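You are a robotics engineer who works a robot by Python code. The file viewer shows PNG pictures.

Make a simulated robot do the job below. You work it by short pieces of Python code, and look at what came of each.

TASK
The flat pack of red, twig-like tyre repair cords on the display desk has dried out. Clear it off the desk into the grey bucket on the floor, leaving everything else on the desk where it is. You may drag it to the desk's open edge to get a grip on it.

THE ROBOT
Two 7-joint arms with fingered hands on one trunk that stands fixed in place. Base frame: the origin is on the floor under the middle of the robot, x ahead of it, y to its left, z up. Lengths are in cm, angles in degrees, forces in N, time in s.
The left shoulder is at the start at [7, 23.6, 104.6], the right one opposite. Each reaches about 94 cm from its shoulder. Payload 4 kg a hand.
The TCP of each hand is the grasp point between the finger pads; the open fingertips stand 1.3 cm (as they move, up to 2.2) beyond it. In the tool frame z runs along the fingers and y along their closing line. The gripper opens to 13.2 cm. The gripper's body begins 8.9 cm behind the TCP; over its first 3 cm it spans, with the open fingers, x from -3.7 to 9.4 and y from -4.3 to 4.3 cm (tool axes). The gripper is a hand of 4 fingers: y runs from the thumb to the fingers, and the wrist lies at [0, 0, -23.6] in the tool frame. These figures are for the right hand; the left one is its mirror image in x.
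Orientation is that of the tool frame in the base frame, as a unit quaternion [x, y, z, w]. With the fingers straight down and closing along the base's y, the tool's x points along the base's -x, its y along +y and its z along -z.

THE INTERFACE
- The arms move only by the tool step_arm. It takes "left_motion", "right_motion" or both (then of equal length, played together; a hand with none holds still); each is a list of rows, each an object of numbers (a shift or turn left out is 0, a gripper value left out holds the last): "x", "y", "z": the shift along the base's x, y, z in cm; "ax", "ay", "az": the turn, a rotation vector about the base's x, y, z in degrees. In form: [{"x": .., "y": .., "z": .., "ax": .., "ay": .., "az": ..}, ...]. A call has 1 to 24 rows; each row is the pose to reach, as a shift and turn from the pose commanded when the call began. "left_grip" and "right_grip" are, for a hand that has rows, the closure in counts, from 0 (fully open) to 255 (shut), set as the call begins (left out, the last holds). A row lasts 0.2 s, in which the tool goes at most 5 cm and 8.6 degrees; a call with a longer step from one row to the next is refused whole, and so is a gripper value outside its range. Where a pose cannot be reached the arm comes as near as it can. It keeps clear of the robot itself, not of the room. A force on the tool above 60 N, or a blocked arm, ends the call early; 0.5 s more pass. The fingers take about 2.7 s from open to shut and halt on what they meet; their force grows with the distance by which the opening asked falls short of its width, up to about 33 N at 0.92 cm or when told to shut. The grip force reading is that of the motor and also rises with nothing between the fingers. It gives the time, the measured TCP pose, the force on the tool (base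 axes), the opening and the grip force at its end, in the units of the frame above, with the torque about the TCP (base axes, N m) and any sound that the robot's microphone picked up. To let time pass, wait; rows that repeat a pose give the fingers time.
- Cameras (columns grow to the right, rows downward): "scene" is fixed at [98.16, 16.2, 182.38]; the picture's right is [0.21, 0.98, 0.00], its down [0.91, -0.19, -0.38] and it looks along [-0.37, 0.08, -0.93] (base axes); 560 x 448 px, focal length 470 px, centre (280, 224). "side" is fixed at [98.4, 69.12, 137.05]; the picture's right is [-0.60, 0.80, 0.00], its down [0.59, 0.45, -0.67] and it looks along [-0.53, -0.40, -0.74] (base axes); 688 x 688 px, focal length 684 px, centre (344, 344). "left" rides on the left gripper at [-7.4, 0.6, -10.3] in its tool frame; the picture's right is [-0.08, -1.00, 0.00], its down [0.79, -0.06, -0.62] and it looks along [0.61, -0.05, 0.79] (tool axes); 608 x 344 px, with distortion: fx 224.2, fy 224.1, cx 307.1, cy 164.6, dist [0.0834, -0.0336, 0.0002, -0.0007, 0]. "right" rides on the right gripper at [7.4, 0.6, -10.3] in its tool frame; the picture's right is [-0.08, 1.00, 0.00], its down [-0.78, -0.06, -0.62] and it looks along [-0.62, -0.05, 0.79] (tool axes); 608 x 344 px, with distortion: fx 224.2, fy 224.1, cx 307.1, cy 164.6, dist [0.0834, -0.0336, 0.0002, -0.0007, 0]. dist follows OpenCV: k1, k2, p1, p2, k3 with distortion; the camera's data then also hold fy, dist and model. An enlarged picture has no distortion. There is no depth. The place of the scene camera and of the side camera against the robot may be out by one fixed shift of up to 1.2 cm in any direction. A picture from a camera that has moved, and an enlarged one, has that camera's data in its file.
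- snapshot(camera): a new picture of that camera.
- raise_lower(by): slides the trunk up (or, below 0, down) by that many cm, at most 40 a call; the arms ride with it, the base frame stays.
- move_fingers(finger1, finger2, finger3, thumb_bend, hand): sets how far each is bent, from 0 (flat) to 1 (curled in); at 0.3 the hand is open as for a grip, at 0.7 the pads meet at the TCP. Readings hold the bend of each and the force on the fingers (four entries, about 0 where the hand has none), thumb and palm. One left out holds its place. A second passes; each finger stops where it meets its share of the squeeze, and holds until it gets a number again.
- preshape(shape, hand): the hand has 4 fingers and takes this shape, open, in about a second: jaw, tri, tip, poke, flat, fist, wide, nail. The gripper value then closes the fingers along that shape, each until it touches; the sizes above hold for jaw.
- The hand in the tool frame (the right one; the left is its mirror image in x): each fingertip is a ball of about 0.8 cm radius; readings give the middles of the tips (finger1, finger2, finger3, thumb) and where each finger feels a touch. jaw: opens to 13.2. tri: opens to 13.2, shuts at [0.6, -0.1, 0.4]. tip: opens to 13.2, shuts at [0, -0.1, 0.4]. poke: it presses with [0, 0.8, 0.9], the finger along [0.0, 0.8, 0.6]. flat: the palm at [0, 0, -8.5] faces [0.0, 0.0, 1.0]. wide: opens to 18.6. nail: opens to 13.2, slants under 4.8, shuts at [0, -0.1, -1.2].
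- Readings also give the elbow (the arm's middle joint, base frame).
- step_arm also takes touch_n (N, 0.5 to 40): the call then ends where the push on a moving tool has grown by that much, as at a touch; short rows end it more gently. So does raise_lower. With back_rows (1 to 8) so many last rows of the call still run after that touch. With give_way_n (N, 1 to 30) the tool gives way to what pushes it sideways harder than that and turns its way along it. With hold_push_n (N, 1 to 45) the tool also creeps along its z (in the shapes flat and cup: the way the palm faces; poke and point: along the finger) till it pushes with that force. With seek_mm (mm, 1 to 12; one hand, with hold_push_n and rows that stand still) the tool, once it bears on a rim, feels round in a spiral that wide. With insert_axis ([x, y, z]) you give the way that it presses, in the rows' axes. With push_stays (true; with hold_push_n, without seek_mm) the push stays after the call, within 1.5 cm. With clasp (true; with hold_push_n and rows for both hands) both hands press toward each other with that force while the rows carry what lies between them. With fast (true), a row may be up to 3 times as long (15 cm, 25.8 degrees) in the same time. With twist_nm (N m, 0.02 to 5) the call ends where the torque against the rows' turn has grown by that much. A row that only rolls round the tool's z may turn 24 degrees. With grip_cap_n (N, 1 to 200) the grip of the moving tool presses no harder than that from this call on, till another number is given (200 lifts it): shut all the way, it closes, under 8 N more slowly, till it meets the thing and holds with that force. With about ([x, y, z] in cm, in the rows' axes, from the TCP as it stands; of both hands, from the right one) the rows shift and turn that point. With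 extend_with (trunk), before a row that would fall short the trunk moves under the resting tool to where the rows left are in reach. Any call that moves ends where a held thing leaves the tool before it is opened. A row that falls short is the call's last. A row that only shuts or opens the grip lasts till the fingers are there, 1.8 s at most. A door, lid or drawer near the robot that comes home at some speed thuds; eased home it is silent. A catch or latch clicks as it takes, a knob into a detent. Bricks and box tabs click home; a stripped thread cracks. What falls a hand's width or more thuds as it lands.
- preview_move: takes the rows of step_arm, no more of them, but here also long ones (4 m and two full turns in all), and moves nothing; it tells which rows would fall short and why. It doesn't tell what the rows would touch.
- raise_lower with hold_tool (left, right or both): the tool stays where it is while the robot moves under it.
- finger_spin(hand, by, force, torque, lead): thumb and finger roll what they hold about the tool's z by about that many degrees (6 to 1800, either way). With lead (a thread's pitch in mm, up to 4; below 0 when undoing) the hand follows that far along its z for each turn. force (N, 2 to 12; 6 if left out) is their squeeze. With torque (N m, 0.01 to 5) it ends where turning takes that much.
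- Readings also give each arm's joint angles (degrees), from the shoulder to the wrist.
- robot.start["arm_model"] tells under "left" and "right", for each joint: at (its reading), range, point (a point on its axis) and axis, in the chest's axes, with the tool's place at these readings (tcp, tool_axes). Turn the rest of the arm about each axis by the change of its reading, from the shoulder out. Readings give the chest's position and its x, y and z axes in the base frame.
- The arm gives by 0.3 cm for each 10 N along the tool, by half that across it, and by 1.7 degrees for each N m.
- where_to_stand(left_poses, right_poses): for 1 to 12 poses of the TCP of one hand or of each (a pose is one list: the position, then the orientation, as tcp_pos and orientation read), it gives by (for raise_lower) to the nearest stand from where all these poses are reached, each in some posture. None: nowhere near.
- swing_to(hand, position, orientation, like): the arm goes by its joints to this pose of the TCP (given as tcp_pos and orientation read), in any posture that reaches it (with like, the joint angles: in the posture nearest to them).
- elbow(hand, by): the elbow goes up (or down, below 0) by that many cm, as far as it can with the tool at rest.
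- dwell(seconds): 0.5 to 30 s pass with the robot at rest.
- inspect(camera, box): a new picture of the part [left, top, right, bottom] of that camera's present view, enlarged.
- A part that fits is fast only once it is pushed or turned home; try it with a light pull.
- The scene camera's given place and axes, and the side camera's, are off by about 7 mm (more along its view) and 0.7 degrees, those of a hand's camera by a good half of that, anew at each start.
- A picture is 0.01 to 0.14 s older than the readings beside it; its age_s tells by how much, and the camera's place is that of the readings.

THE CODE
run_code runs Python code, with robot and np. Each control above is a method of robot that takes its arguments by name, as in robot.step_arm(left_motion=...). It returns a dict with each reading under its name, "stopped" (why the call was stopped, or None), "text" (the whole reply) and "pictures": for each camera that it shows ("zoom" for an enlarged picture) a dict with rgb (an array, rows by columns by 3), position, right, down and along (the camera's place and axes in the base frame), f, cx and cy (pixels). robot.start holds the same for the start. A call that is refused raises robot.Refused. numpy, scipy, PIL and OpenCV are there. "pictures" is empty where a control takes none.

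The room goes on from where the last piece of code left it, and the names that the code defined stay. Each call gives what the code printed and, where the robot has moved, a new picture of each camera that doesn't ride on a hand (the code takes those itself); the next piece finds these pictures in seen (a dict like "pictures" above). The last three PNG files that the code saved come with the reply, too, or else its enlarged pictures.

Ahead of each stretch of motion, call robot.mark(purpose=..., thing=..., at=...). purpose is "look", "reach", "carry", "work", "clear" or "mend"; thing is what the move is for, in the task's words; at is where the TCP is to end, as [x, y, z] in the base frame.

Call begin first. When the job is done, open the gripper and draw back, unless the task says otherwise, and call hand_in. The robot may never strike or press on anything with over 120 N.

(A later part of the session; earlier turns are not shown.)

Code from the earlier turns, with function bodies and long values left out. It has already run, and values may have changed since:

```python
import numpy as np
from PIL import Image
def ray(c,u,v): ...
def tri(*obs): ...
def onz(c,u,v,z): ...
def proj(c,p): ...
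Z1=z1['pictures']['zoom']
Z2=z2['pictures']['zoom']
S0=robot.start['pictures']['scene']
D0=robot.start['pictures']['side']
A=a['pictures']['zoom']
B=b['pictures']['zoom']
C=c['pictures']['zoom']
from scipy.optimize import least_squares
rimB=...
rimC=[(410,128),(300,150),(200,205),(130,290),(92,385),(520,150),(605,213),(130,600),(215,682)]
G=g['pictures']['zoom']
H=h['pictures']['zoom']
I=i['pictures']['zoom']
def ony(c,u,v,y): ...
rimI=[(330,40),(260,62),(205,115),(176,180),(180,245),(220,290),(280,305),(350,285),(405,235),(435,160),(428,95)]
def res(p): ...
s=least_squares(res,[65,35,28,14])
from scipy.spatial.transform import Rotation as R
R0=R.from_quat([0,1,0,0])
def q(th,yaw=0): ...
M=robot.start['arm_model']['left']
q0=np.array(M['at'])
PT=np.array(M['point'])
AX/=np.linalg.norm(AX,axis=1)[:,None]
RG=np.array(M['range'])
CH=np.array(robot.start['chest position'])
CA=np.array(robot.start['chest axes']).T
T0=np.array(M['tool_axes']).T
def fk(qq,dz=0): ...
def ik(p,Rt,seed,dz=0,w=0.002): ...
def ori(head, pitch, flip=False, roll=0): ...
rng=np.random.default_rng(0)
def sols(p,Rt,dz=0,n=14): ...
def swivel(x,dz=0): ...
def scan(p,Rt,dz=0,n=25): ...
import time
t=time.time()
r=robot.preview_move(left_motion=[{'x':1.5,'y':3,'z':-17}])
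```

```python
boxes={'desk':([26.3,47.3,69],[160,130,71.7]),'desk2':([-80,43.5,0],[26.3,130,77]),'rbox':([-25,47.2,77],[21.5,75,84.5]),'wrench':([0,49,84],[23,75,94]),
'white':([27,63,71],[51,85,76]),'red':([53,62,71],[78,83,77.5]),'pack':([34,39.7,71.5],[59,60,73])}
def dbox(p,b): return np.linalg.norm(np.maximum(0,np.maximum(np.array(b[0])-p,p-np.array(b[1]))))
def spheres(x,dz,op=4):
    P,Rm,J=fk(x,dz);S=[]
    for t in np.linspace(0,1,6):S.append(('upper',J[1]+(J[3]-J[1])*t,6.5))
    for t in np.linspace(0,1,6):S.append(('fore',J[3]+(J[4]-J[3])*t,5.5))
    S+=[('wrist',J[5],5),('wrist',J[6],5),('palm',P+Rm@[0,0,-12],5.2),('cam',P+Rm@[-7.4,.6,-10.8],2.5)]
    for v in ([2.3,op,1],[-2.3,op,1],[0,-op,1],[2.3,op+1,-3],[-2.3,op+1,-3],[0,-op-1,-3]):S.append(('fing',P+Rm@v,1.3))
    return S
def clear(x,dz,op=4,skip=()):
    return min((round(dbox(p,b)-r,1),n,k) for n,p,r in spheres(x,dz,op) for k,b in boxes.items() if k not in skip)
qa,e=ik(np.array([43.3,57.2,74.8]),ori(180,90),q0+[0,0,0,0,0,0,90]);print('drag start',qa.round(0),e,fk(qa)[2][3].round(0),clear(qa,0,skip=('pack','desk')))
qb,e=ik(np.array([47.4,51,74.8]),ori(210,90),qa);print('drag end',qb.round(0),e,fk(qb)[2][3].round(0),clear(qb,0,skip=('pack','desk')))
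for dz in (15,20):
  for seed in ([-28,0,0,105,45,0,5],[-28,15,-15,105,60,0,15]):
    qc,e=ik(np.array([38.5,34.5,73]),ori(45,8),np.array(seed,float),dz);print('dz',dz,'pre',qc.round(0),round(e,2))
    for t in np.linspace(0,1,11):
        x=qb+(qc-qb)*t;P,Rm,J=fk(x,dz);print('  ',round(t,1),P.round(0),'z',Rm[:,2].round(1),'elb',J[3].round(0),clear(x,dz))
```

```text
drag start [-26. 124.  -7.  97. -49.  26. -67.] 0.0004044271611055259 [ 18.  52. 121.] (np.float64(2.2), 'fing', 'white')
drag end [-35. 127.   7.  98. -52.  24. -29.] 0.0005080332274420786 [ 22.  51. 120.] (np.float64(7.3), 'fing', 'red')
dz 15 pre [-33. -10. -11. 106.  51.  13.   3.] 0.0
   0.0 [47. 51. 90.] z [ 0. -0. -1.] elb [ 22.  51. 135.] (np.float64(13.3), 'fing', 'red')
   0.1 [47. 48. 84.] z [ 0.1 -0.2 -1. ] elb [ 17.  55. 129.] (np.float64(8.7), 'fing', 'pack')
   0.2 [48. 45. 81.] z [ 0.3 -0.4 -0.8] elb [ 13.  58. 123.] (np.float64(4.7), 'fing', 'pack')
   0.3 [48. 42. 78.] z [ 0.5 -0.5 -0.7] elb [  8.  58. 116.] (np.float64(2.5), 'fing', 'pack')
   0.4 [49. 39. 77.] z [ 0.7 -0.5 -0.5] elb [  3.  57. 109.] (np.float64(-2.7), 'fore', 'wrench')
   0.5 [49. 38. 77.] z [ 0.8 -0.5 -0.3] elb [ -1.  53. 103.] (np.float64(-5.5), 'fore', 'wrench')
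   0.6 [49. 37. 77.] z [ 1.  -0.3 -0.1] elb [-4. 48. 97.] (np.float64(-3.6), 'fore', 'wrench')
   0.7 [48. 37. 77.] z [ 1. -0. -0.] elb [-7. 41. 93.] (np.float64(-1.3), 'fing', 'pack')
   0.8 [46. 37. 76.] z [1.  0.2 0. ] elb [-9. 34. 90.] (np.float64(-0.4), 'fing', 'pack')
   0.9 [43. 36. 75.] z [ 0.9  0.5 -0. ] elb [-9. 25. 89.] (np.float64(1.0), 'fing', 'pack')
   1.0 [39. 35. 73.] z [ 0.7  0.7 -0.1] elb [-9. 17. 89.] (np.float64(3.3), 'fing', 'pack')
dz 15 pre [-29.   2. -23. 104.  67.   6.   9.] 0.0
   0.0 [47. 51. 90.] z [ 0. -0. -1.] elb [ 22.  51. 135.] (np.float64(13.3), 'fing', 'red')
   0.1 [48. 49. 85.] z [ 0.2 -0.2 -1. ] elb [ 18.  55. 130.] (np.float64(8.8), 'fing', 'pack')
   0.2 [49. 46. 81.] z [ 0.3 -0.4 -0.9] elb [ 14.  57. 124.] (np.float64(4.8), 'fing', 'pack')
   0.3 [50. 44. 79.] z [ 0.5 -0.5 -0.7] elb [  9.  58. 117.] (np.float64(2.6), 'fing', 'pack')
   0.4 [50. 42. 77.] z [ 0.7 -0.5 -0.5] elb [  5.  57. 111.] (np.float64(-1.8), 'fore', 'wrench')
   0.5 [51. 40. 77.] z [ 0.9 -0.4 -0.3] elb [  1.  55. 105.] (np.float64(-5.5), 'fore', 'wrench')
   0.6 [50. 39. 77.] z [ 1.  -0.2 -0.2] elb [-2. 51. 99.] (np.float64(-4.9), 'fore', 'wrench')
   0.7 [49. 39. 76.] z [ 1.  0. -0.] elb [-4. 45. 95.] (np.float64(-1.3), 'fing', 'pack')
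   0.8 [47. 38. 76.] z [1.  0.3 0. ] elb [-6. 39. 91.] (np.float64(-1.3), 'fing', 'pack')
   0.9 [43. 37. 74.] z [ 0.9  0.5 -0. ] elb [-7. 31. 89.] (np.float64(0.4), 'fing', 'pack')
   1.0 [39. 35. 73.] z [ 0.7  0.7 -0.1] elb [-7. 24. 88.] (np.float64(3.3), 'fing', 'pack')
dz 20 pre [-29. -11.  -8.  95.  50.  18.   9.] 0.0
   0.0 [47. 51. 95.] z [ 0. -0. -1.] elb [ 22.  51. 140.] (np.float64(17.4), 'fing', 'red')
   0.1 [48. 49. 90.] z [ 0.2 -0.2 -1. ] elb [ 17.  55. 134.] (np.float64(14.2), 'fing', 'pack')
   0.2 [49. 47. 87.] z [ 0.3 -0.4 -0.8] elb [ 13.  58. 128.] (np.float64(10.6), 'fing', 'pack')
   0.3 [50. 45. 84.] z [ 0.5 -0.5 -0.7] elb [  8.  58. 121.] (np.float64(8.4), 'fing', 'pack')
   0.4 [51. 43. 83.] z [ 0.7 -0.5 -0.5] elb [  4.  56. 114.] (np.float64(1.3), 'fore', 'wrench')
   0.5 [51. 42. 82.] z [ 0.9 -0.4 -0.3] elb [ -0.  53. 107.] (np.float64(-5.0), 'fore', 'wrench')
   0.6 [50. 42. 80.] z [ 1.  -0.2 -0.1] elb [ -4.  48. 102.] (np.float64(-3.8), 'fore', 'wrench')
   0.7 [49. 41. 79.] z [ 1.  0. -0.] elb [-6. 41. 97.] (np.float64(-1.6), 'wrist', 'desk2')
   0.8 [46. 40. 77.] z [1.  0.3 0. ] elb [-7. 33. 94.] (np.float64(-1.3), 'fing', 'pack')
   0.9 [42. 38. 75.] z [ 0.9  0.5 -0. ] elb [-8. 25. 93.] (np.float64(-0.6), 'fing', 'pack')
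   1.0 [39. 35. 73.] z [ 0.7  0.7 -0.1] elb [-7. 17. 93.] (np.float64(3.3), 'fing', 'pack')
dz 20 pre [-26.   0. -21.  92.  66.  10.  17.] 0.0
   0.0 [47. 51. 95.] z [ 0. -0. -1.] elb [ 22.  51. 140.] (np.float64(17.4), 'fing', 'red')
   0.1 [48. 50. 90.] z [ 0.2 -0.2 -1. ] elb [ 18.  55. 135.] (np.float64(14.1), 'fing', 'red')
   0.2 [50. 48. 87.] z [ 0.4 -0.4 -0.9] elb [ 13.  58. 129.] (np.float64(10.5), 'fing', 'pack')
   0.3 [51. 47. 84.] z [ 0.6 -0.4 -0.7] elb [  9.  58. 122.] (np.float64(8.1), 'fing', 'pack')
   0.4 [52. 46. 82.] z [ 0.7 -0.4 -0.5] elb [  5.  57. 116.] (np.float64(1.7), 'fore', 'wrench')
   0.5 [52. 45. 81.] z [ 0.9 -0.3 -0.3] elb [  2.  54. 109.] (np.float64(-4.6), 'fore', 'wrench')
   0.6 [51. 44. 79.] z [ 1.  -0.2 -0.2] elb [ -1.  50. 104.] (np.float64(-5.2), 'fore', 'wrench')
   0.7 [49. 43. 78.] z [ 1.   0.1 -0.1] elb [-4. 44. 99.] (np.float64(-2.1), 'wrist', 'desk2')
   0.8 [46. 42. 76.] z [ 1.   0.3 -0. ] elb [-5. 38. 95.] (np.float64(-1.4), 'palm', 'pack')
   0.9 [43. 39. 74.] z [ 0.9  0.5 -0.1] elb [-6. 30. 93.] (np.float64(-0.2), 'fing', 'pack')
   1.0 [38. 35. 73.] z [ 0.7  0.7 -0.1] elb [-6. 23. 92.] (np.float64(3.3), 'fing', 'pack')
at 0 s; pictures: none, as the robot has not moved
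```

```python
j=robot.inspect(camera='scene',box=[310,0,460,120]);Jc=j['pictures']['zoom'];Image.fromarray(Jc['rgb']).save('j.png')
k=robot.inspect(camera='side',box=[488,90,688,290]);Kc=k['pictures']['zoom'];Image.fromarray(Kc['rgb']).save('k.png')
def swingclear(qa,qc,dz):
    cs=[(clear(qa+(qc-qa)*t,dz),round(t,2)) for t in np.linspace(0,1,21)]
    return min(cs)
for dz in (15,20,25):
  for pre in ([38.5,33,75],[40,28,80],[42,30,85]):
    for head,pitch in ((45,8),(40,15)):
        qc,e=ik(np.array(pre,float),ori(head,pitch),np.array([-28,-5,0,105,45,0,5.]),dz)
        qb2,_=ik(np.array([47,38,80+dz]),ori(215,90),qb,dz)
        print(dz,pre,head,qc.round(0),round(e,1),'direct',swingclear(qb,qc,dz),'| stepped out',swingclear(qb2,qc,dz))
```

```text
15 [38.5, 33, 75] 45 [-35. -12. -12. 110.  50.  13.  -1.] 0.0 direct ((np.float64(-5.5), 'fore', 'wrench'), np.float64(0.45)) | stepped out ((np.float64(-4.7), 'fore', 'wrench'), np.float64(0.55))
15 [38.5, 33, 75] 40 [-38.  -9. -12. 117.  46.   2.  -4.] 0.0 direct ((np.float64(-5.5), 'fore', 'wrench'), np.float64(0.45)) | stepped out ((np.float64(-3.7), 'fore', 'wrench'), np.float64(0.55))
15 [40, 28, 80] 45 [-34. -17. -20. 116.  53.  14. -12.] 0.0 direct ((np.float64(-5.5), 'fore', 'wrench'), np.float64(0.45)) | stepped out ((np.float64(-3.5), 'fore', 'wrench'), np.float64(0.5))
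15 [40, 28, 80] 40 [-37. -14. -20. 123.  50.   2. -15.] 0.0 direct ((np.float64(-5.4), 'fore', 'wrench'), np.float64(0.45)) | stepped out ((np.float64(-2.6), 'fore', 'wrench'), np.float64(0.55))
15 [42, 30, 85] 45 [-32. -16. -20. 124.  53.   7. -20.] 0.0 direct ((np.float64(-5.0), 'fore', 'wrench'), np.float64(0.45)) | stepped out ((np.float64(-2.5), 'fore', 'wrench'), np.float64(0.55))
15 [42, 30, 85] 40 [-34. -15. -19. 131.  51.  -5. -24.] 0.0 direct ((np.float64(-4.2), 'fore', 'wrench'), np.float64(0.45)) | stepped out ((np.float64(-1.8), 'fore', 'wrench'), np.float64(0.55))
20 [38.5, 33, 75] 45 [-31. -13.  -9.  99.  50.  17.   5.] 0.0 direct ((np.float64(-5.5), 'fore', 'wrench'), np.float64(0.5)) | stepped out ((np.float64(-4.0), 'fore', 'wrench'), np.float64(0.55))
20 [38.5, 33, 75] 40 [-35.  -9. -10. 107.  45.   6.   3.] 0.0 direct ((np.float64(-5.5), 'fore', 'wrench'), np.float64(0.5)) | stepped out ((np.float64(-3.2), 'fore', 'wrench'), np.float64(0.55))
20 [40, 28, 80] 45 [-32. -17. -16. 106.  53.  17.  -4.] 0.0 direct ((np.float64(-5.4), 'fore', 'wrench'), np.float64(0.5)) | stepped out ((np.float64(-2.6), 'fore', 'wrench'), np.float64(0.55))
20 [40, 28, 80] 40 [-35. -13. -17. 114.  49.   6.  -8.] 0.0 direct ((np.float64(-5.1), 'fore', 'wrench'), np.float64(0.45)) | stepped out ((np.float64(-1.2), 'fore', 'wrench'), np.float64(0.55))
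20 [42, 30, 85] 45 [-31. -15. -17. 115.  52.  10. -12.] 0.0 direct ((np.float64(-4.1), 'fore', 'wrench'), np.float64(0.45)) | stepped out ((np.float64(-0.6), 'fore', 'wrench'), np.float64(0.55))
20 [42, 30, 85] 40 [-33. -13. -17. 122.  49.  -1. -15.] 0.0 direct ((np.float64(-3.5), 'fore', 'wrench'), np.float64(0.45)) | stepped out ((np.float64(0.7), 'fore', 'wrench'), np.float64(0.55))
25 [38.5, 33, 75] 45 [-27. -14.  -5.  87.  49.  23.  11.] 0.0 direct ((np.float64(-5.5), 'fore', 'wrench'), np.float64(0.55)) | stepped out ((np.float64(-4.5), 'fore', 'wrench'), np.float64(0.6))
25 [38.5, 33, 75] 40 [-32. -10.  -8.  96.  44.  11.   8.] 0.0 direct ((np.float64(-5.2), 'fore', 'wrench'), np.float64(0.55)) | stepped out ((np.float64(-3.0), 'fore', 'wrench'), np.float64(0.6))
25 [40, 28, 80] 45 [-28. -17. -12.  95.  52.  21.   3.] 0.0 direct ((np.float64(-4.4), 'fore', 'wrench'), np.float64(0.5)) | stepped out ((np.float64(-1.8), 'fore', 'wrench'), np.float64(0.55))
25 [40, 28, 80] 40 [-33. -14. -14. 104.  48.  10.  -1.] 0.0 direct ((np.float64(-3.4), 'fore', 'wrench'), np.float64(0.5)) | stepped out ((np.float64(-0.4), 'fore', 'wrench'), np.float64(0.55))
25 [42, 30, 85] 45 [-29. -15. -14. 105.  52.  14.  -4.] 0.0 direct ((np.float64(-3.0), 'fore', 'wrench'), np.float64(0.5)) | stepped out ((np.float64(0.6), 'fore', 'wrench'), np.float64(0.55))
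25 [42, 30, 85] 40 [-32. -12. -14. 113.  48.   2.  -8.] 0.0 direct ((np.float64(-1.7), 'fore', 'wrench'), np.float64(0.5)) | stepped out ((np.float64(2.2), 'fore', 'wrench'), np.float64(0.55))
at 0 s; pictures: j.png, k.png
```

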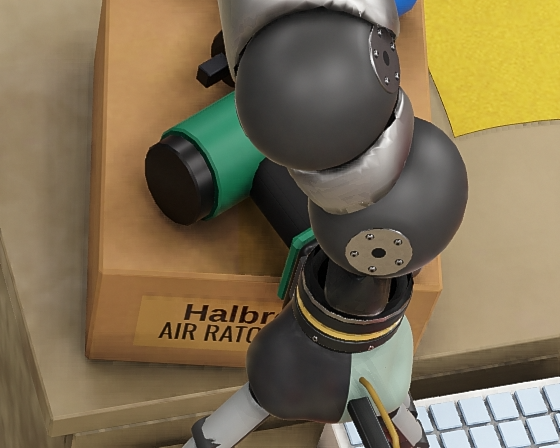

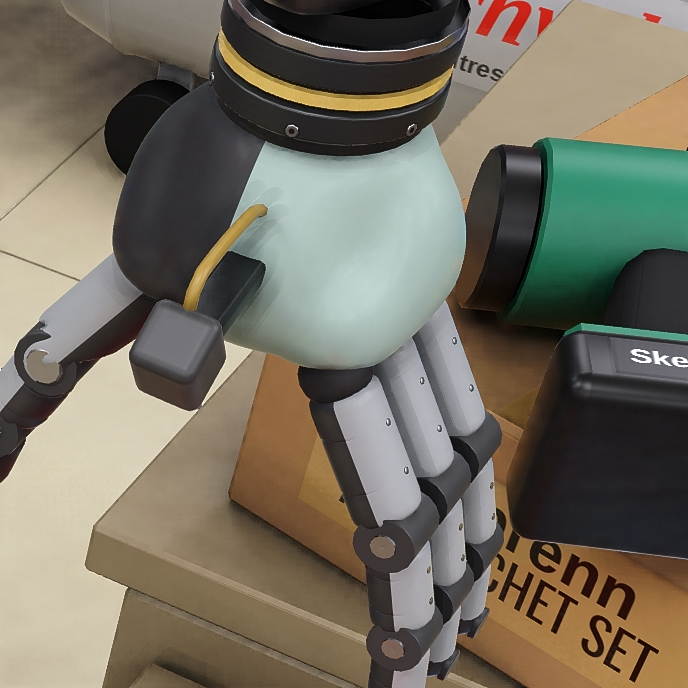

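```python
print('cap top',tri((Jc,172,138),(Kc,505,146)),'green top',tri((Jc,170,128),(Kc,543,139)))
print('cap centre',tri((Jc,175,185),(Kc,483,228)))
print('battery',tri((Jc,297,237),(Kc,575,326)), [onz(Kc,u,v,z) for u,v,z in((575,328,92),(575,328,90),(520,540,84))])
print('carton',tri((Jc,86,357),(Kc,231,499)), onz(Jc,100,272,83.7),onz(Jc,441,288,83.7),onz(Jc,105,0,83.7))
print('desk2',tri((Jc,51,425),(Kc,93,530)))
for nm,(u,v) in {'body':(230,100),'clip':(205,68),'blue':(405,8)}.items(): print(nm,onz(Jc,u,v,90))
```

```text
cap top (array([17.25, 52.28, 92.61]), [0.19, 0.19]) green top (array([15.54, 52.88, 92.07]), [0.14, 0.14])
cap centre (array([18.62, 52.64, 89.97]), [0.03, 0.03])
battery (array([26.69, 58.1 , 92.62]), [0.02, 0.02]) [array([25.83, 57.98, 92.  ]), array([22.61, 57.48, 90.  ]), array([26.43, 59.  , 84.  ])]
carton (array([21.23, 47.29, 76.65]), [0.16, 0.16]) [19.68 47.87 83.7 ] [25.93 70.82 83.7 ] [-5.09 54.67 83.7 ]
desk2 (array([26.05, 43.55, 76.23]), [0.33, 0.33])
body [12.24 58.3  90.  ]
clip [ 9.08 57.41 90.  ]
blue [ 6.6  72.77 90.  ]
at 0 s; pictures: none, as the robot has not moved
```

```python
boxes.pop('wrench');boxes['cap']=([13,49.5,84],[21.5,58,93]);boxes['body']=([2,54,84],[20,75,93]);boxes['batt']=([18,57,84],[30,70,93])
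def spheres(x,dz,op=4):
    P,Rm,J=fk(x,dz);S=[]
    for t in np.linspace(0,1,6):S.append(('upper',J[1]+(J[3]-J[1])*t,6.5))
    for t in np.linspace(0,1,7):S.append(('fore',J[3]+(J[4]-J[3])*t,5.5-t))
    S+=[('wrist',J[5],4.5),('wrist',J[6],4.5),('palm',P+Rm@[0,0,-12],5.2),('cam',P+Rm@[-7.4,.6,-10.8],2.5)]
    for v in ([2.3,op,1],[-2.3,op,1],[0,-op,1],[2.3,op+1,-3],[-2.3,op+1,-3],[0,-op-1,-3]):S.append(('fing',P+Rm@v,1.3))
    return S
def swingclear(qa,qc,dz,op=4):
    cs=[(clear(qa+(qc-qa)*t,dz,op),round(float(t),2)) for t in np.linspace(0,1,21)]
    m=min(cs);return (float(m[0][0]),)+m[0][1:]+(m[1],)
print('B: swing first')
for dz in (0,10,20):
  for head,pitch in ((0,90),(0,78),(15,60)):
    for seed in ([0,10,0,100,0,80,0],[-10,35,-10,100,10,70,20]):
        qc,e=ik(np.array([43,57,82.]),ori(head,pitch),np.array(seed,float),dz)
        pth=np.array([fk(q0+(qc-q0)*t,dz)[0] for t in np.linspace(0,1,21)])
        print(dz,head,pitch,qc.round(0),round(e,1),'elb',fk(qc,dz)[2][3].round(0),swingclear(q0,qc,dz,7),'len',np.linalg.norm(np.diff(pth,axis=0),axis=1).sum().round(0))
print('C: step out, then swing')
for dz in (10,15,20):
  for out in ([50,36,84],[50,30,86],[52,34,92]):
    for pre in ([44,28,84],[46,30,88]):
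        qc,e=ik(np.array(pre,float),ori(35,15),np.array([-28,-5,0,105,45,0,5.]),dz)
        qb2,e2=ik(np.array(out,float)+[0,0,dz-10],ori(215,90),qb,dz)
        print(dz,out,pre,qb2.round(0),qc.round(0),round(e,1),round(e2,1),swingclear(qb2,qc,dz))
```

```text
B: swing first
0 0 90 [-17. 117.   4.  95. -73.  25. 104.] 0.0 elb [ 15.  54. 119.] (2.2, 'fing', 'batt', 0.2) len 11.0
0 0 90 [-16. 124.  -5.  97. -62.  30. 108.] 0.0 elb [ 15.  52. 122.] (2.0, 'fing', 'batt', 0.2) len 10.0
0 0 78 [-63.  85.  72. 102. -81.  -2.  97.] 5.3 elb [  7.  58. 104.] (0.9, 'fing', 'pack', 0.95) len 29.0
0 0 78 [  5. 117. -19. 106. -58.  19. 109.] 0.0 elb [  9.  55. 120.] (1.2, 'cam', 'batt', 0.65) len 10.0
0 15 60 [-61.  74.  78. 118. -81. -13. 115.] 0.0 elb [  1.  58. 101.] (1.3, 'upper', 'body', 1.0) len 33.0
0 15 60 [-61.  74.  78. 118. -81. -13. 115.] 0.0 elb [  1.  58. 101.] (1.3, 'upper', 'body', 1.0) len 33.0
10 0 90 [-31. 112.   8.  95. -63.  16. 106.] 0.0 elb [ 17.  56. 124.] (3.7, 'fing', 'batt', 1.0) len 20.0
10 0 90 [-30. 117.  -0.  96. -55.  20. 110.] 0.0 elb [ 18.  54. 127.] (3.7, 'fing', 'batt', 1.0) len 20.0
10 0 78 [-28.  84.  30. 100. -81.  -6.  96.] 0.0 elb [  8.  58. 112.] (3.3, 'fing', 'batt', 1.0) len 23.0
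10 0 78 [ -3. 108. -20. 105. -52.   8. 107.] 0.0 elb [ 10.  57. 124.] (3.2, 'fing', 'batt', 0.35) len 20.0
10 15 60 [-33.  61.  46. 115. -78. -27. 102.] 0.0 elb [  1.  55. 101.] (1.8, 'upper', 'body', 1.0) len 29.0
10 15 60 [-39.  64.  48. 115. -74. -25. 103.] 0.0 elb [  0.  56. 103.] (2.2, 'palm', 'batt', 1.0) len 31.0
20 0 90 [ 41.  77. -50.  83. -81.  -9.  92.] 0.0 elb [ 15.  57. 118.] (2.6, 'fing', 'batt', 0.85) len 37.0
20 0 90 [-52. 116.   8.  91. -43.  15. 112.] 0.0 elb [ 21.  54. 132.] (3.7, 'fing', 'batt', 1.0) len 31.0
20 0 78 [-10.  85.  -6.  96. -63.  -8.  93.] 0.0 elb [  9.  58. 121.] (3.3, 'fing', 'batt', 1.0) len 30.0
20 0 78 [-32.  99.   0.  98. -46.   1. 102.] 0.0 elb [ 12.  58. 127.] (3.3, 'fing', 'batt', 1.0) len 30.0
20 15 60 [-32.  55.  33. 108. -60. -32.  86.] 0.0 elb [ -1.  53. 108.] (2.2, 'palm', 'batt', 1.0) len 37.0
20 15 60 [-40.  62.  32. 108. -53. -28.  91.] 0.0 elb [ -1.  55. 112.] (2.2, 'palm', 'batt', 1.0) len 38.0
C: step out, then swing
10 [50, 36, 84] [44, 28, 84] [-46. 137.  23. 108. -50.  20.  -1.] [-32. -16. -22. 136.  49. -10. -32.] 0.0 0.0 (-3.0, 'fore', 'cap', 0.45)
10 [50, 36, 84] [46, 30, 88] [-46. 137.  23. 108. -50.  20.  -1.] [-25. -18. -19. 140.  51. -17. -40.] 0.0 0.0 (-2.6, 'fore', 'cap', 0.5)
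10 [50, 30, 86] [44, 28, 84] [-46. 143.  28. 111. -50.  21.   8.] [-32. -16. -22. 136.  49. -10. -32.] 0.0 0.0 (-2.5, 'fore', 'cap', 0.5)
10 [50, 30, 86] [46, 30, 88] [-46. 143.  28. 111. -50.  21.   8.] [-25. -18. -19. 140.  51. -17. -40.] 0.0 0.0 (-1.9, 'fore', 'cap', 0.5)
10 [52, 34, 92] [44, 28, 84] [-39. 142.  26. 105. -55.  30.  -1.] [-32. -16. -22. 136.  49. -10. -32.] 0.0 0.0 (-3.1, 'fore', 'cap', 0.5)
10 [52, 34, 92] [46, 30, 88] [-39. 142.  26. 105. -55.  30.  -1.] [-25. -18. -19. 140.  51. -17. -40.] 0.0 0.0 (-2.5, 'fore', 'cap', 0.5)
15 [50, 36, 84] [44, 28, 84] [-46. 137.  23. 108. -50.  20.  -1.] [-33. -13. -20. 128.  48.  -6. -22.] 0.0 0.0 (-1.3, 'fore', 'cap', 0.5)
15 [50, 36, 84] [46, 30, 88] [-46. 137.  23. 108. -50.  20.  -1.] [-28. -14. -18. 133.  48. -14. -28.] 0.0 0.0 (0.0, 'fore', 'cap', 0.5)
15 [50, 30, 86] [44, 28, 84] [-46. 143.  28. 111. -50.  21.   8.] [-33. -13. -20. 128.  48.  -6. -22.] 0.0 0.0 (-0.6, 'fore', 'cap', 0.55)
15 [50, 30, 86] [46, 30, 88] [-46. 143.  28. 111. -50.  21.   8.] [-28. -14. -18. 133.  48. -14. -28.] 0.0 0.0 (0.6, 'fore', 'cap', 0.55)
15 [52, 34, 92] [44, 28, 84] [-39. 142.  26. 105. -55.  30.  -1.] [-33. -13. -20. 128.  48.  -6. -22.] 0.0 0.0 (-1.3, 'fore', 'cap', 0.55)
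15 [52, 34, 92] [46, 30, 88] [-39. 142.  26. 105. -55.  30.  -1.] [-28. -14. -18. 133.  48. -14. -28.] 0.0 0.0 (-0.1, 'fore', 'cap', 0.55)
20 [50, 36, 84] [44, 28, 84] [-46. 137.  23. 108. -50.  20.  -1.] [-32. -11. -17. 120.  46.  -3. -14.] 0.0 0.0 (0.2, 'fore', 'cap', 0.55)
20 [50, 36, 84] [46, 30, 88] [-46. 137.  23. 108. -50.  20.  -1.] [-29. -11. -16. 125.  47. -10. -19.] 0.0 0.0 (2.0, 'fore', 'cap', 0.55)
20 [50, 30, 86] [44, 28, 84] [-46. 143.  28. 111. -50.  21.   8.] [-32. -11. -17. 120.  46.  -3. -14.] 0.0 0.0 (1.1, 'fore', 'cap', 0.55)
20 [50, 30, 86] [46, 30, 88] [-46. 143.  28. 111. -50.  21.   8.] [-29. -11. -16. 125.  47. -10. -19.] 0.0 0.0 (2.8, 'fore', 'cap', 0.6)
20 [52, 34, 92] [44, 28, 84] [-39. 142.  26. 105. -55.  30.  -1.] [-32. -11. -17. 120.  46.  -3. -14.] 0.0 0.0 (0.8, 'fore', 'cap', 0.55)
20 [52, 34, 92] [46, 30, 88] [-39. 142.  26. 105. -55.  30.  -1.] [-29. -11. -16. 125.  47. -10. -19.] 0.0 0.0 (2.2, 'fore', 'cap', 0.6)
at 0 s; pictures: none, as the robot has not moved
```

```python
for dz in (5,12,20,26):
  for head,pitch in ((0,85),(0,76),(15,60)):
    for seed in ([10,0,-30,90,20,-80,0],[5,25,-20,90,40,-60,30]):
        qc,e=ik(np.array([43,57,82.]),ori(head,pitch),np.array(seed,float),dz)
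        pth=np.array([fk(q0+(qc-q0)*t,dz)[0] for t in np.linspace(0,1,21)])
        print(dz,head,pitch,qc.round(0),round(e,1),'elb',fk(qc,dz)[2][3].round(0),swingclear(q0,qc,dz,7),'len',np.linalg.norm(np.diff(pth,axis=0),axis=1).sum().round(0),'ymax',pth[:,1].max().round(0),'zmax',pth[:,2].max().round(0))
```

```text
5 0 85 [  18.   12.   44.  108.    0. -112.  -45.] 9.8 elb [19. 33. 78.] (-6.5, 'upper', 'cap', 0.65) len 91.0 ymax 72.0 zmax 111.0
5 0 85 [  18.   12.   44.  108.    0. -112.  -45.] 9.8 elb [19. 33. 78.] (-6.5, 'upper', 'cap', 0.65) len 91.0 ymax 72.0 zmax 111.0
5 0 76 [  20.    7.   49.  113.    0. -112.  -50.] 7.4 elb [21. 30. 78.] (-6.5, 'upper', 'cap', 0.65) len 97.0 ymax 71.0 zmax 115.0
5 0 76 [  20.    7.   49.  113.    0. -112.  -50.] 7.4 elb [21. 30. 78.] (-6.5, 'upper', 'cap', 0.65) len 97.0 ymax 71.0 zmax 115.0
5 15 60 [  25.    1.   57.  122.    0. -112.  -44.] 1.5 elb [23. 27. 79.] (-6.5, 'upper', 'cap', 0.6) len 105.0 ymax 71.0 zmax 120.0
5 15 60 [  25.    1.   57.  122.    0. -112.  -44.] 1.5 elb [23. 27. 79.] (-6.5, 'upper', 'cap', 0.6) len 105.0 ymax 71.0 zmax 120.0
12 0 85 [  16.   11.   44.  103.    0. -112.  -46.] 5.4 elb [19. 32. 85.] (-5.0, 'upper', 'cap', 0.75) len 95.0 ymax 73.0 zmax 116.0
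12 0 85 [  16.   11.   44.  103.    0. -112.  -46.] 5.4 elb [19. 32. 85.] (-5.0, 'upper', 'cap', 0.75) len 95.0 ymax 73.0 zmax 116.0
12 0 76 [  19.    6.   51.  108.    0. -112.  -52.] 3.1 elb [20. 30. 85.] (-5.1, 'upper', 'cap', 0.7) len 101.0 ymax 73.0 zmax 120.0
12 0 76 [  19.    6.   51.  108.    0. -112.  -52.] 3.1 elb [20. 30. 85.] (-5.1, 'upper', 'cap', 0.7) len 101.0 ymax 73.0 zmax 120.0
12 15 60 [  15.    2.   51.  118.   26. -106.  -61.] 0.0 elb [18. 27. 84.] (-5.0, 'upper', 'cap', 0.7) len 112.0 ymax 72.0 zmax 125.0
12 15 60 [  14.    4.   48.  117.   32. -107.  -63.] 0.0 elb [17. 28. 84.] (-5.4, 'upper', 'cap', 0.7) len 112.0 ymax 72.0 zmax 125.0
20 0 85 [  15.   11.   45.   97.    0. -112.  -46.] 0.1 elb [18. 32. 93.] (0.6, 'upper', 'cap', 0.8) len 99.0 ymax 75.0 zmax 123.0
20 0 85 [  15.   11.   45.   97.    1. -112.  -46.] 0.1 elb [18. 32. 93.] (0.6, 'upper', 'cap', 0.8) len 99.0 ymax 75.0 zmax 123.0
20 0 76 [  15.    7.   48.  102.   14. -108.  -62.] 0.0 elb [18. 30. 92.] (0.7, 'upper', 'cap', 0.75) len 108.0 ymax 76.0 zmax 127.0
20 0 76 [  14.    7.   47.  102.   16. -108.  -63.] 0.0 elb [17. 30. 92.] (0.6, 'upper', 'cap', 0.8) len 108.0 ymax 76.0 zmax 127.0
20 15 60 [ 20.  -8.  63. 111.  13. -93. -63.] 0.0 elb [20. 21. 93.] (0.7, 'upper', 'cap', 0.7) len 124.0 ymax 76.0 zmax 135.0
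20 15 60 [-31.  53.  33. 107. -62. -33.  85.] 0.0 elb [ -1.  52. 107.] (2.2, 'palm', 'batt', 1.0) len 37.0 ymax 57.0 zmax 111.0
26 0 85 [  13.   10.   43.   91.    9. -104.  -52.] 0.0 elb [17. 32. 98.] (3.5, 'fing', 'batt', 1.0) len 104.0 ymax 77.0 zmax 128.0
26 0 85 [  13.   10.   43.   91.    9. -104.  -52.] 0.0 elb [17. 32. 98.] (3.5, 'fing', 'batt', 1.0) len 104.0 ymax 77.0 zmax 128.0
26 0 76 [ 15.   3.  53.  96.   6. -99. -59.] 0.0 elb [18. 28. 98.] (3.3, 'fing', 'batt', 1.0) len 112.0 ymax 78.0 zmax 132.0
26 0 76 [ 15.   3.  54.  96.   5. -99. -59.] 0.0 elb [18. 28. 98.] (3.3, 'fing', 'batt', 1.0) len 112.0 ymax 77.0 zmax 132.0
26 15 60 [ 23. -11.  74. 104.  -8. -85. -53.] 0.0 elb [21. 20. 99.] (2.2, 'palm', 'batt', 1.0) len 126.0 ymax 78.0 zmax 140.0
26 15 60 [-25.  43.  29. 101. -56. -37.  70.] 0.0 elb [ -1.  48. 108.] (2.2, 'palm', 'batt', 1.0) len 43.0 ymax 57.0 zmax 117.0
at 0 s; pictures: none, as the robot has not moved
```

```python
from scipy.spatial.transform import Slerp
Pc=np.array(robot.start['left_tcp_pos']);Rc=R.from_quat(robot.start['left_orientation']).as_matrix()
def row(p,Rm,P0,R0m):
    d=np.array(p,float)-P0;rv=np.degrees(R.from_matrix(Rm@R0m.T).as_rotvec())
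    return dict(x=float(d[0]),y=float(d[1]),z=float(d[2]),ax=float(rv[0]),ay=float(rv[1]),az=float(rv[2]))
Ra=ori(210,90);Rb=ori(45,8)
rv=R.from_matrix(Rb@Ra.T).as_rotvec();ang=np.linalg.norm(rv);axs=rv/ang;print(np.degrees(ang),axs)
if axs[2]<0: axs=-axs;ang=2*np.pi-ang
def bez(ps,t):
    ps=[np.array(p,float) for p in ps]
    while len(ps)>1: ps=[a+(b-a)*t for a,b in zip(ps[:-1],ps[1:])]
    return ps[0]
for dz in (12,20):
  ctrl=[(47.4,51,74.8+dz),(50,36,74.8+dz),(50,26,82),(39,34,75)]
  path=[(bez(ctrl,t),R.from_rotvec(axs*ang*t).as_matrix()@Ra) for t in np.linspace(0,1,13)]
  x=qb.copy()
  for p,Rm in path:
    x,e=ik(p,Rm,x,dz);J=fk(x,dz)[2];print(p.round(0),Rm[:,2].round(1),x.round(0),round(e,1),'elb',J[3].round(0),clear(x,dz))
  rows=[row([43.3,57.2,74.8],ori(180,90),Pc,Rc)]+[row(p-[0,0,dz],Rm,Pc,Rc) for p,Rm in path]+[row([40.8,45,72.2-dz],Rb,Pc,Rc)]
  r=robot.preview_move(left_motion=rows);print(dz,r['text'],[k for k in r])
```

```text
168.6933205907226 [ 0.52303058  0.40133548 -0.75191013]
[47. 51. 87.] [-0. -0. -1.] [-35. 127.   7.  98. -52.  24. -29.] 0.0 elb [ 22.  51. 132.] (np.float64(11.1), 'fing', 'red')
[48. 47. 87.] [ 0.1 -0.1 -1. ] [-29. 117.   8. 104. -51.  20. -17.] 0.0 elb [ 18.  54. 129.] (np.float64(9.6), 'cam', 'batt')
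[48. 44. 86.] [ 0.3 -0.2 -0.9] [-21. 106.   6. 110. -50.  13.  -7.] 0.0 elb [ 13.  57. 125.] (np.float64(9.4), 'cam', 'batt')
[49. 41. 86.] [ 0.4 -0.3 -0.9] [ -3. 105. -17. 118. -34.   7.   7.] 0.0 elb [ 10.  57. 124.] (np.float64(10.2), 'fing', 'pack')
[49. 38. 85.] [ 0.6 -0.3 -0.8] [  2. 106. -32. 125. -15.  -3.  17.] 0.0 elb [  9.  57. 125.] (np.float64(9.5), 'fing', 'pack')
[49. 36. 84.] [ 0.7 -0.3 -0.6] [  2. 104. -42. 130.   2. -16.  20.] 0.0 elb [  9.  58. 123.] (np.float64(8.3), 'fing', 'pack')
[48. 34. 84.] [ 0.8 -0.2 -0.5] [ -2.  96. -49. 134.  22. -27.  15.] 0.0 elb [  9.  58. 118.] (np.float64(4.2), 'fore', 'cap')
[48. 32. 82.] [ 0.9 -0.1 -0.4] [ -8.  82. -52. 134.  44. -33.   2.] 0.0 elb [  8.  58. 109.] (np.float64(2.1), 'fore', 'cap')
[47. 32. 81.] [ 1.   0.1 -0.3] [-12.  65. -53. 132.  62. -30. -11.] 0.0 elb [  5.  54. 100.] (np.float64(0.0), 'upper', 'body')
[45. 31. 80.] [ 0.9  0.2 -0.2] [-14.  50. -54. 127.  74. -23. -15.] 0.0 elb [ 3. 48. 92.] (np.float64(-0.8), 'upper', 'body')
[44. 31. 78.] [ 0.9  0.4 -0.2] [-17.  37. -51. 121.  81. -16. -12.] 0.0 elb [ 0. 42. 88.] (np.float64(-0.4), 'upper', 'rbox')
[42. 32. 77.] [ 0.8  0.6 -0.1] [-22.  23. -43. 116.  81.  -8.  -6.] 0.0 elb [-3. 35. 85.] (np.float64(5.2), 'fing', 'pack')
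[39. 34. 75.] [ 0.7  0.7 -0.1] [-25.  11. -35. 112.  81.  -2.   4.] 0.0 elb [-5. 29. 84.] (np.float64(4.1), 'fing', 'pack')
12 left hand would fall short: row 7, 8, 9, 10, 11, 12, 13, 14, 15 (row 7: joint 2, 7 at its end (1 is at the shoulder); short by 0.6 cm and 98.0 degrees; another posture of the arm reaches the last pose; with extend_with the robot looks for a place from which the rows are in reach)
left fingertips at the last pose, as now bent (base frame): [[43.4, 44.4, 67.6], [41.8, 46.0, 67.6], [40.2, 47.6, 67.6], [40.3, 44.5, 52.7]] ['stopped', 'text', 'left hand would fall short', 'left fingertips at the last pose, as now bent (base frame)', 'pictures']
[47. 51. 95.] [-0. -0. -1.] [-35. 127.   7.  98. -52.  24. -29.] 0.0 elb [ 22.  51. 140.] (np.float64(12.8), 'fing', 'batt')
[48. 47. 95.] [ 0.1 -0.1 -1. ] [-30. 117.   8. 104. -50.  20. -17.] 0.0 elb [ 18.  54. 137.] (np.float64(13.5), 'cam', 'batt')
[48. 44. 94.] [ 0.3 -0.2 -0.9] [-22. 105.   6. 110. -49.  13.  -7.] 0.0 elb [ 13.  57. 132.] (np.float64(11.9), 'cam', 'batt')
[49. 41. 93.] [ 0.4 -0.3 -0.9] [ -6. 104. -16. 117. -33.   6.   6.] 0.0 elb [ 11.  57. 132.] (np.float64(12.2), 'cam', 'batt')
[49. 38. 91.] [ 0.6 -0.3 -0.8] [ -2. 104. -31. 124. -14.  -5.  15.] 0.0 elb [ 10.  58. 131.] (np.float64(14.7), 'cam', 'batt')
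[49. 36. 89.] [ 0.7 -0.3 -0.6] [ -5. 100. -39. 128.   5. -16.  16.] 0.0 elb [ 10.  58. 128.] (np.float64(12.7), 'wrist', 'cap')
[48. 34. 88.] [ 0.8 -0.2 -0.5] [-10.  89. -44. 129.  24. -25.  10.] 0.0 elb [  9.  58. 122.] (np.float64(7.2), 'fore', 'cap')
[48. 32. 85.] [ 0.9 -0.1 -0.4] [-15.  73. -47. 127.  42. -27.  -1.] 0.0 elb [  6.  56. 112.] (np.float64(5.2), 'fore', 'cap')
[47. 32. 83.] [ 1.   0.1 -0.3] [-17.  57. -48. 121.  56. -23.  -8.] 0.0 elb [  3.  51. 104.] (np.float64(4.7), 'fore', 'cap')
[45. 31. 81.] [ 0.9  0.2 -0.2] [-18.  43. -49. 114.  66. -16.  -8.] 0.0 elb [ 1. 45. 98.] (np.float64(3.7), 'upper', 'body')
[44. 31. 79.] [ 0.9  0.4 -0.2] [-18.  31. -48. 106.  74. -10.  -1.] 0.0 elb [-1. 39. 95.] (np.float64(5.8), 'fing', 'pack')
[42. 32. 77.] [ 0.8  0.6 -0.1] [-18.  21. -45.  98.  81.  -6.   9.] 0.0 elb [-1. 34. 92.] (np.float64(5.2), 'fing', 'pack')
[39. 34. 75.] [ 0.7  0.7 -0.1] [-21.  10. -36.  93.  81.  -1.  19.] 0.0 elb [-3. 28. 91.] (np.float64(4.1), 'fing', 'pack')
20 left hand would fall short: row 7, 8, 9, 10, 11, 12, 13, 14, 15 (row 7: joint 2, 7 at its end (1 is at the shoulder); short by 0.8 cm and 98.0 degrees; another posture of the arm reaches the last pose; with extend_with the robot looks for a place from which the rows are in reach)
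left fingertips at the last pose, as now bent (base frame): [[43.4, 44.4, 59.6], [41.8, 46.0, 59.6], [40.2, 47.6, 59.6], [40.3, 44.5, 44.7]] ['stopped', 'text', 'left hand would fall short', 'left fingertips at the last pose, as now bent (base frame)', 'pictures']
at 0 s; pictures: scene, side
```

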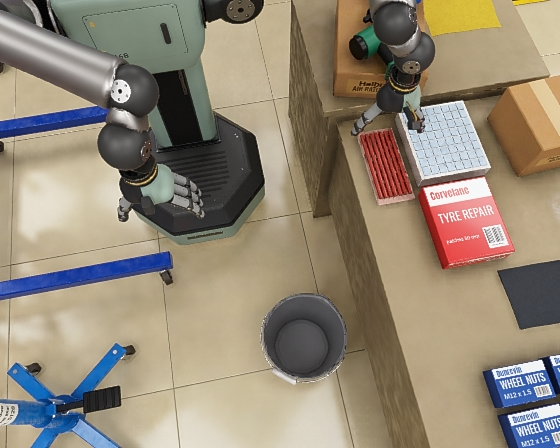

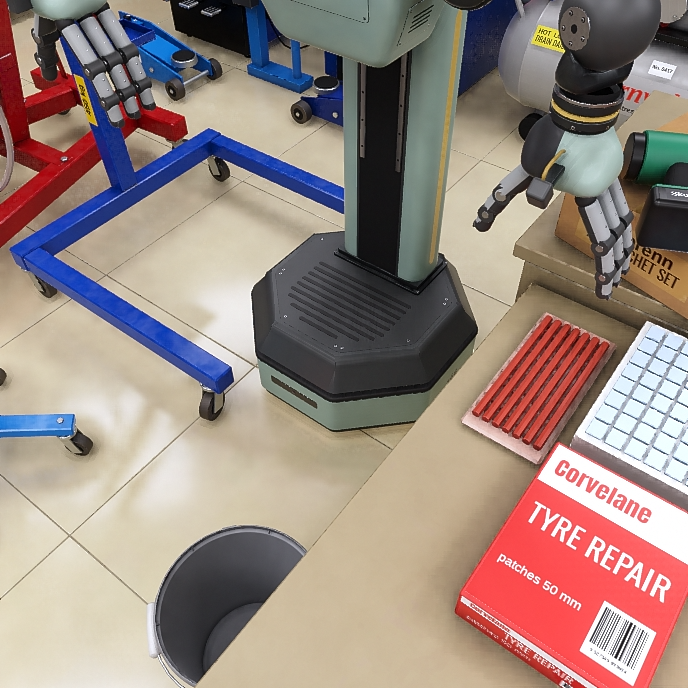

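```python
def rows_of(path,P0,R0m):
    out=[];prev=np.zeros(3)
    for p,Rm in path:
        rv=R.from_matrix(Rm@R0m.T).as_rotvec();a_=np.linalg.norm(rv)
        if a_>1e-6:
            alt=rv/a_*(a_-2*np.pi)
            if np.linalg.norm(alt-prev)<np.linalg.norm(rv-prev): rv=alt
        prev=rv;d=np.array(p,float)-P0;v=np.degrees(rv)
        out.append(dict(x=float(d[0]),y=float(d[1]),z=float(d[2]),ax=float(v[0]),ay=float(v[1]),az=float(v[2])))
    return out
for dz in (15,22):
  ctrl=[(47.4,51,74.8+dz),(50,36,74.8+dz),(50,26,82),(39,34,75)]
  path=[(bez(ctrl,t)-[0,0,dz],R.from_rotvec(axs*ang*t).as_matrix()@Ra) for t in np.linspace(0,1,16)]
  rows=rows_of([([43.3,57.2,74.8],ori(180,90)),([47.4,51,74.8],Ra)]+path+[([40.8,45,72.2-dz],Rb)],Pc,Rc)
  print([round(np.linalg.norm([w['ax'],w['ay'],w['az']])) for w in rows])
  try:
    r=robot.preview_move(left_motion=rows);print(dz,r['text'])
  except robot.Refused as ex: print(ex)
```

```text
[90, 120, 120, 130, 140, 150, 160, 171, 181, 192, 202, 212, 223, 233, 242, 252, 260, 268, 268]
15 left hand would fall short: row 17 (row 17: the arm would meet the robot's body; short by 0.5 cm and 3.0 degrees; another posture of the arm reaches the last pose; with extend_with the robot looks for a place from which the rows are in reach)
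left fingertips at the last pose, as now bent (base frame): [[43.4, 44.4, 64.6], [41.8, 46.0, 64.6], [40.2, 47.6, 64.6], [40.3, 44.5, 49.7]]
[90, 120, 120, 130, 140, 150, 160, 171, 181, 192, 202, 212, 223, 233, 242, 252, 260, 268, 268]
22 left hand would fall short: row 17 (row 17: the arm would meet the robot's body; short by 1.2 cm and 10.0 degrees; another posture of the arm reaches the last pose; with extend_with the robot looks for a place from which the rows are in reach)
left fingertips at the last pose, as now bent (base frame): [[43.4, 44.4, 57.6], [41.8, 46.0, 57.6], [40.2, 47.6, 57.6], [40.3, 44.5, 42.7]]
at 0 s; pictures: scene, side
```

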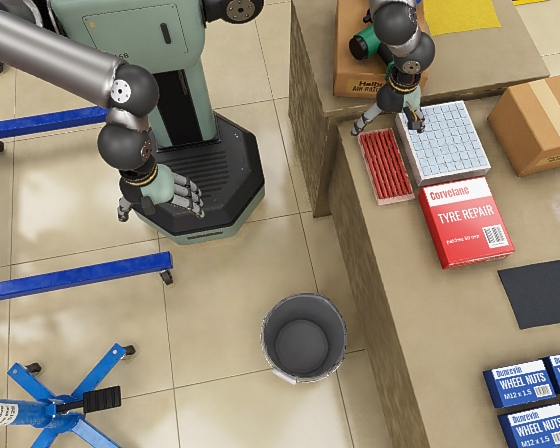

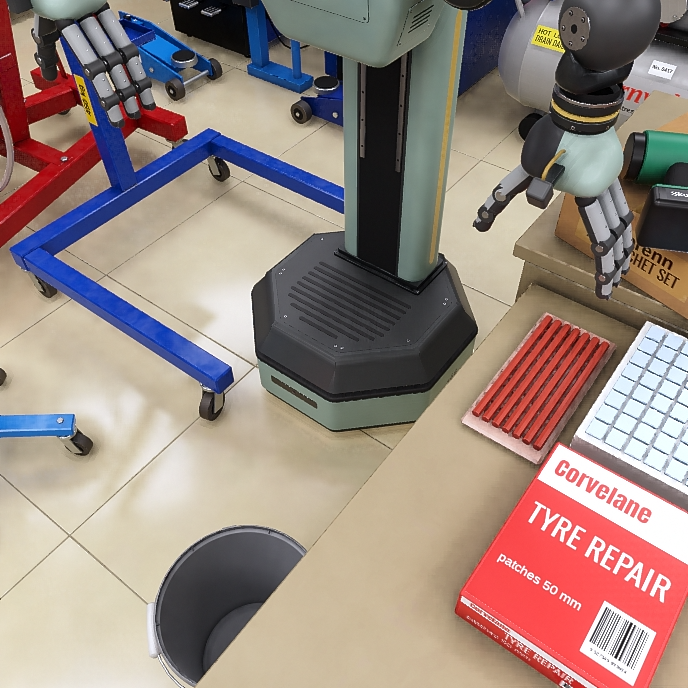

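```python
def ease(n,k=0.35):
    t=np.arange(1,n+1)/n
    return t-k*np.sin(2*np.pi*t)/(2*np.pi)
def show(r):
    print('stopped',r['stopped'],'t',r['time'])
    for k_ in ('tcp_pos','orientation','ft_force','wrist_torque','width','grip_force','finger forces','fingertips','joint angles','elbow'): print(' ',k_,r['left_'+k_])
    print('  chest',r['chest position'])
def snap(name,cam='left',box=None):
    z=robot.snapshot(camera=cam) if box is None else robot.inspect(camera=cam,box=box)
    c_=list(z['pictures'].values())[0];Image.fromarray(c_['rgb']).save(name+'.png');return c_
goal=np.array([43.2,57.0,77.3])
path=[(Pc+(goal-Pc)*t,ori(90+90*t,90)) for t in ease(14,0.3)]
rows=rows_of(path,Pc,Rc)
print(robot.preview_move(left_motion=rows)['text'])
robot.mark(purpose='reach',thing='pack of red tyre repair cords',at=[43.2,57.0,75.0])
r=robot.step_arm(left_motion=rows,left_grip=120);show(r);cmdP,cmdR=path[-1]
L1=snap('l1')
```

```text
every row is in reach
left fingertips at the last pose, as now bent (base frame): [[35.7, 59.2, 76.9], [35.7, 56.9, 76.9], [35.7, 54.6, 76.9], [50.7, 56.9, 77.0]]
stopped None t 3.8
  tcp_pos [43.18, 56.95, 77.43]
  orientation [0.708, -0.706, -0.001, 0.003]
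  ft_force [0.3, -0.5, -0.6]
  wrist_torque [0.02, 0.01, 0.01]
  width 7.01
  grip_force 0.1
  finger forces [0.0, 0.0, 0.0, 0.1, 0.0, 0.0]
  fingertips [[-2.33, 4.43, 0.55], [0.0, 4.22, 0.47], [2.27, 4.44, 0.48], [0.03, -4.5, 0.32]]
  joint angles [-20.6, 117.7, 0.4, 97.3, -64.5, 22.8, -72.2]
  elbow [15.53, 54.16, 118.54]
  chest [0.3, 0.17, 104.62]
at 4 s; pictures: scene, side, l1.png
```

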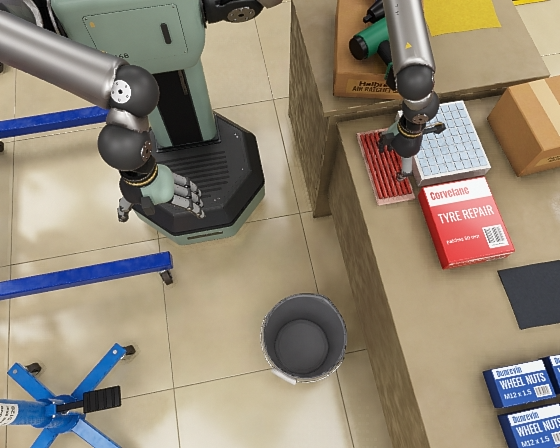

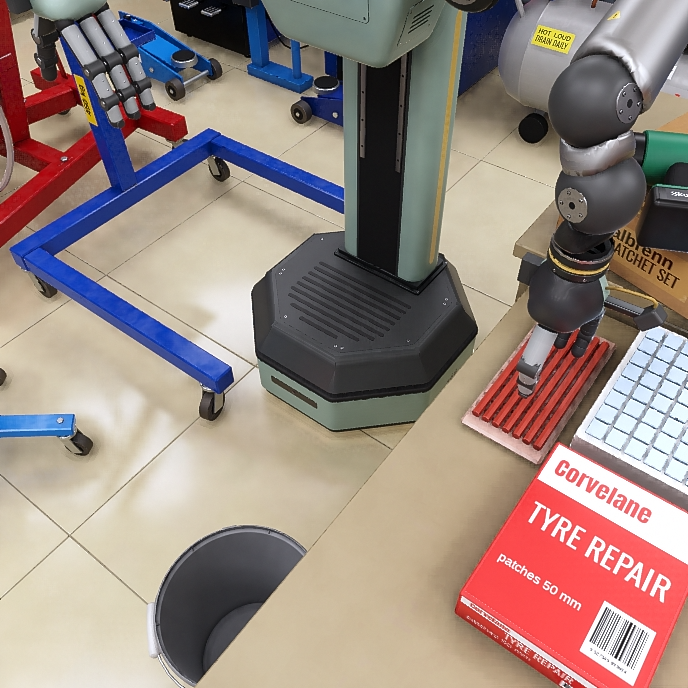

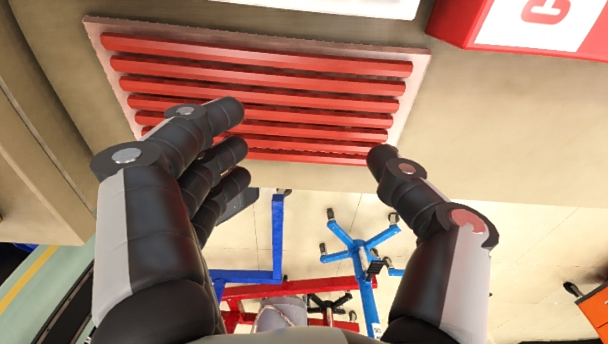

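```python
print({k:v for k,v in L1.items() if k!='rgb'})
print('corner',tri((L1,81,16),(A,222,240)),tri((L1,81,16),(Z1,565,213)),tri((L1,431,52),(Z1,340,556)))
for z in (71.3,71.6,71.9):
    print(z,[onz(L1,u,v,z+.3) for u,v in[(81,16),(431,52),(330,164)]],'edge',[onz(L1,u,v,z) for u,v in[(300,189),(370,193),(540,204)]])
robot.mark(purpose='reach',thing='pack of red tyre repair cords',at=[43.2,57.0,74.2])
path=[(cmdP+[0,0,-d_],ori(180,88.7)) for d_ in (0.8,1.5,2.1,2.5,2.8,3.1,3.4,3.7,4.0,4.3)]
r=robot.step_arm(left_motion=rows_of(path,cmdP,cmdR),touch_n=2.5);show(r);print(r['text'])
```

```text
{'position': array([42.73, 64.36, 87.78]), 'right': array([ 0.9969,  0.0792, -0.0054]), 'down': array([ 0.0657, -0.7849,  0.6162]), 'along': array([ 0.0445, -0.6146, -0.7876]), 'f': 224.2, 'cx': 307.1, 'cy': 164.6, 'fy': 224.1, 'dist': array([ 0.0834, -0.0336,  0.0002, -0.0007,  0.    ]), 'model': 'radial', 'age_s': 0.093}
corner (array([28.68, 61.54, 70.74]), [0.17, 0.17]) (array([27.74, 61.3 , 69.31]), [0.03, 0.03]) (array([51.56, 61.36, 70.15]), [0.08, 0.08])
71.3 [array([29.59, 61.65, 71.6 ]), array([50.83, 61.53, 71.6 ]), array([45.72, 51.98, 71.6 ])] edge [array([43.19, 48.29, 71.3 ]), array([50.38, 48.35, 71.3 ]), array([67.67, 48.41, 71.3 ])]
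71.6 [array([29.83, 61.7 , 71.9 ]), array([50.68, 61.58, 71.9 ]), array([45.67, 52.21, 71.9 ])] edge [array([43.18, 48.58, 71.6 ]), array([50.25, 48.64, 71.6 ]), array([67.21, 48.7 , 71.6 ])]
71.9 [array([30.07, 61.75, 72.2 ]), array([50.53, 61.64, 72.2 ]), array([45.61, 52.44, 72.2 ])] edge [array([43.17, 48.88, 71.9 ]), array([50.11, 48.93, 71.9 ]), array([66.76, 48.99, 71.9 ])]
stopped stopped in row 10 (left hand): the force on the tool changed by as much as was asked; the commanded pose now lies on the row's line, as far along as the tool got t 6.8
  tcp_pos [43.19, 56.87, 73.2]
  orientation [0.708, -0.706, -0.006, 0.007]
  ft_force [0.6, 0.2, 1.3]
  wrist_torque [-0.02, -0.06, 0.01]
  width 6.97
  grip_force 0.0
  finger forces [0.0, 0.0, 0.1, 0.1, 1.3, 0.1]
  fingertips [[-2.33, 4.43, 0.55], [0.0, 4.22, 0.47], [2.27, 4.44, 0.48], [0.03, -4.49, 0.26]]
  joint angles [-28.3, 116.7, 2.2, 96.1, -59.9, 20.5, -71.1]
  elbow [17.17, 54.78, 116.85]
  chest [0.29, 0.16, 104.62]
time: 6.8
left_tcp_pos: [43.19, 56.87, 73.2]
left_orientation: [0.708, -0.706, -0.006, 0.007]
left_ft_force: [0.6, 0.2, 1.3]
left_wrist_torque: [-0.02, -0.06, 0.01]
left_width: 6.97
left_grip_force: 0.0
left_shape: jaw
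left_bend: [0.49, 0.49, 0.49, 0.49]
left_finger forces: [0.0, 0.0, 0.1, 0.1, 1.3, 0.1]
left_fingertips: [[-2.33, 4.43, 0.55], [0.0, 4.22, 0.47], [2.27, 4.44, 0.48], [0.03, -4.49, 0.26]]
left_touch: [-, -, -, [-0.18, -4.93, 1.24]]
left_joint angles: [-28.3, 116.7, 2.2, 96.1, -59.9, 20.5, -71.1]
left_elbow: [17.17, 54.78, 116.85]
right_tcp_pos: [55.87, 0.71, 99.15]
right_orientation: [0.001, 1.0, -0.001, -0.001]
right_ft_force: [0.1, 0.1, 0.8]
right_wrist_torque: [0.01, 0.0, 0.04]
right_width: 13.21
right_grip_force: 0.0
right_shape: jaw
right_bend: [0.3, 0.3, 0.3, 0.3]
right_finger forces: [0.0, 0.0, 0.0, 0.1, 0.0, 0.1]
right_fingertips: [[2.3, 7.44, 0.52], [-0.01, 7.42, 0.46], [-2.26, 7.47, 0.46], [0.01, -7.47, 0.39]]
right_joint angles: [133.5, -3.1, -118.0, 66.5, -83.7, 51.1, 61.2]
right_elbow: [33.32, -18.95, 127.31]
left joints allow a turn about the tool's z of: [120.0, -250.0]
trunk travel left (down, up): [-52.5, 41.5]
chest position: [0.29, 0.16, 104.62]
chest axes: [[1.0, 0.0, -0.0032], [0.0, 1.0, -0.0021], [0.0032, 0.0021, 1.0]]
stopped in row 10 (left hand): the force on the tool changed by as much as was asked; the commanded pose now lies on the row's line, as far along as the tool got
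at 7 s; pictures: scene, side
```

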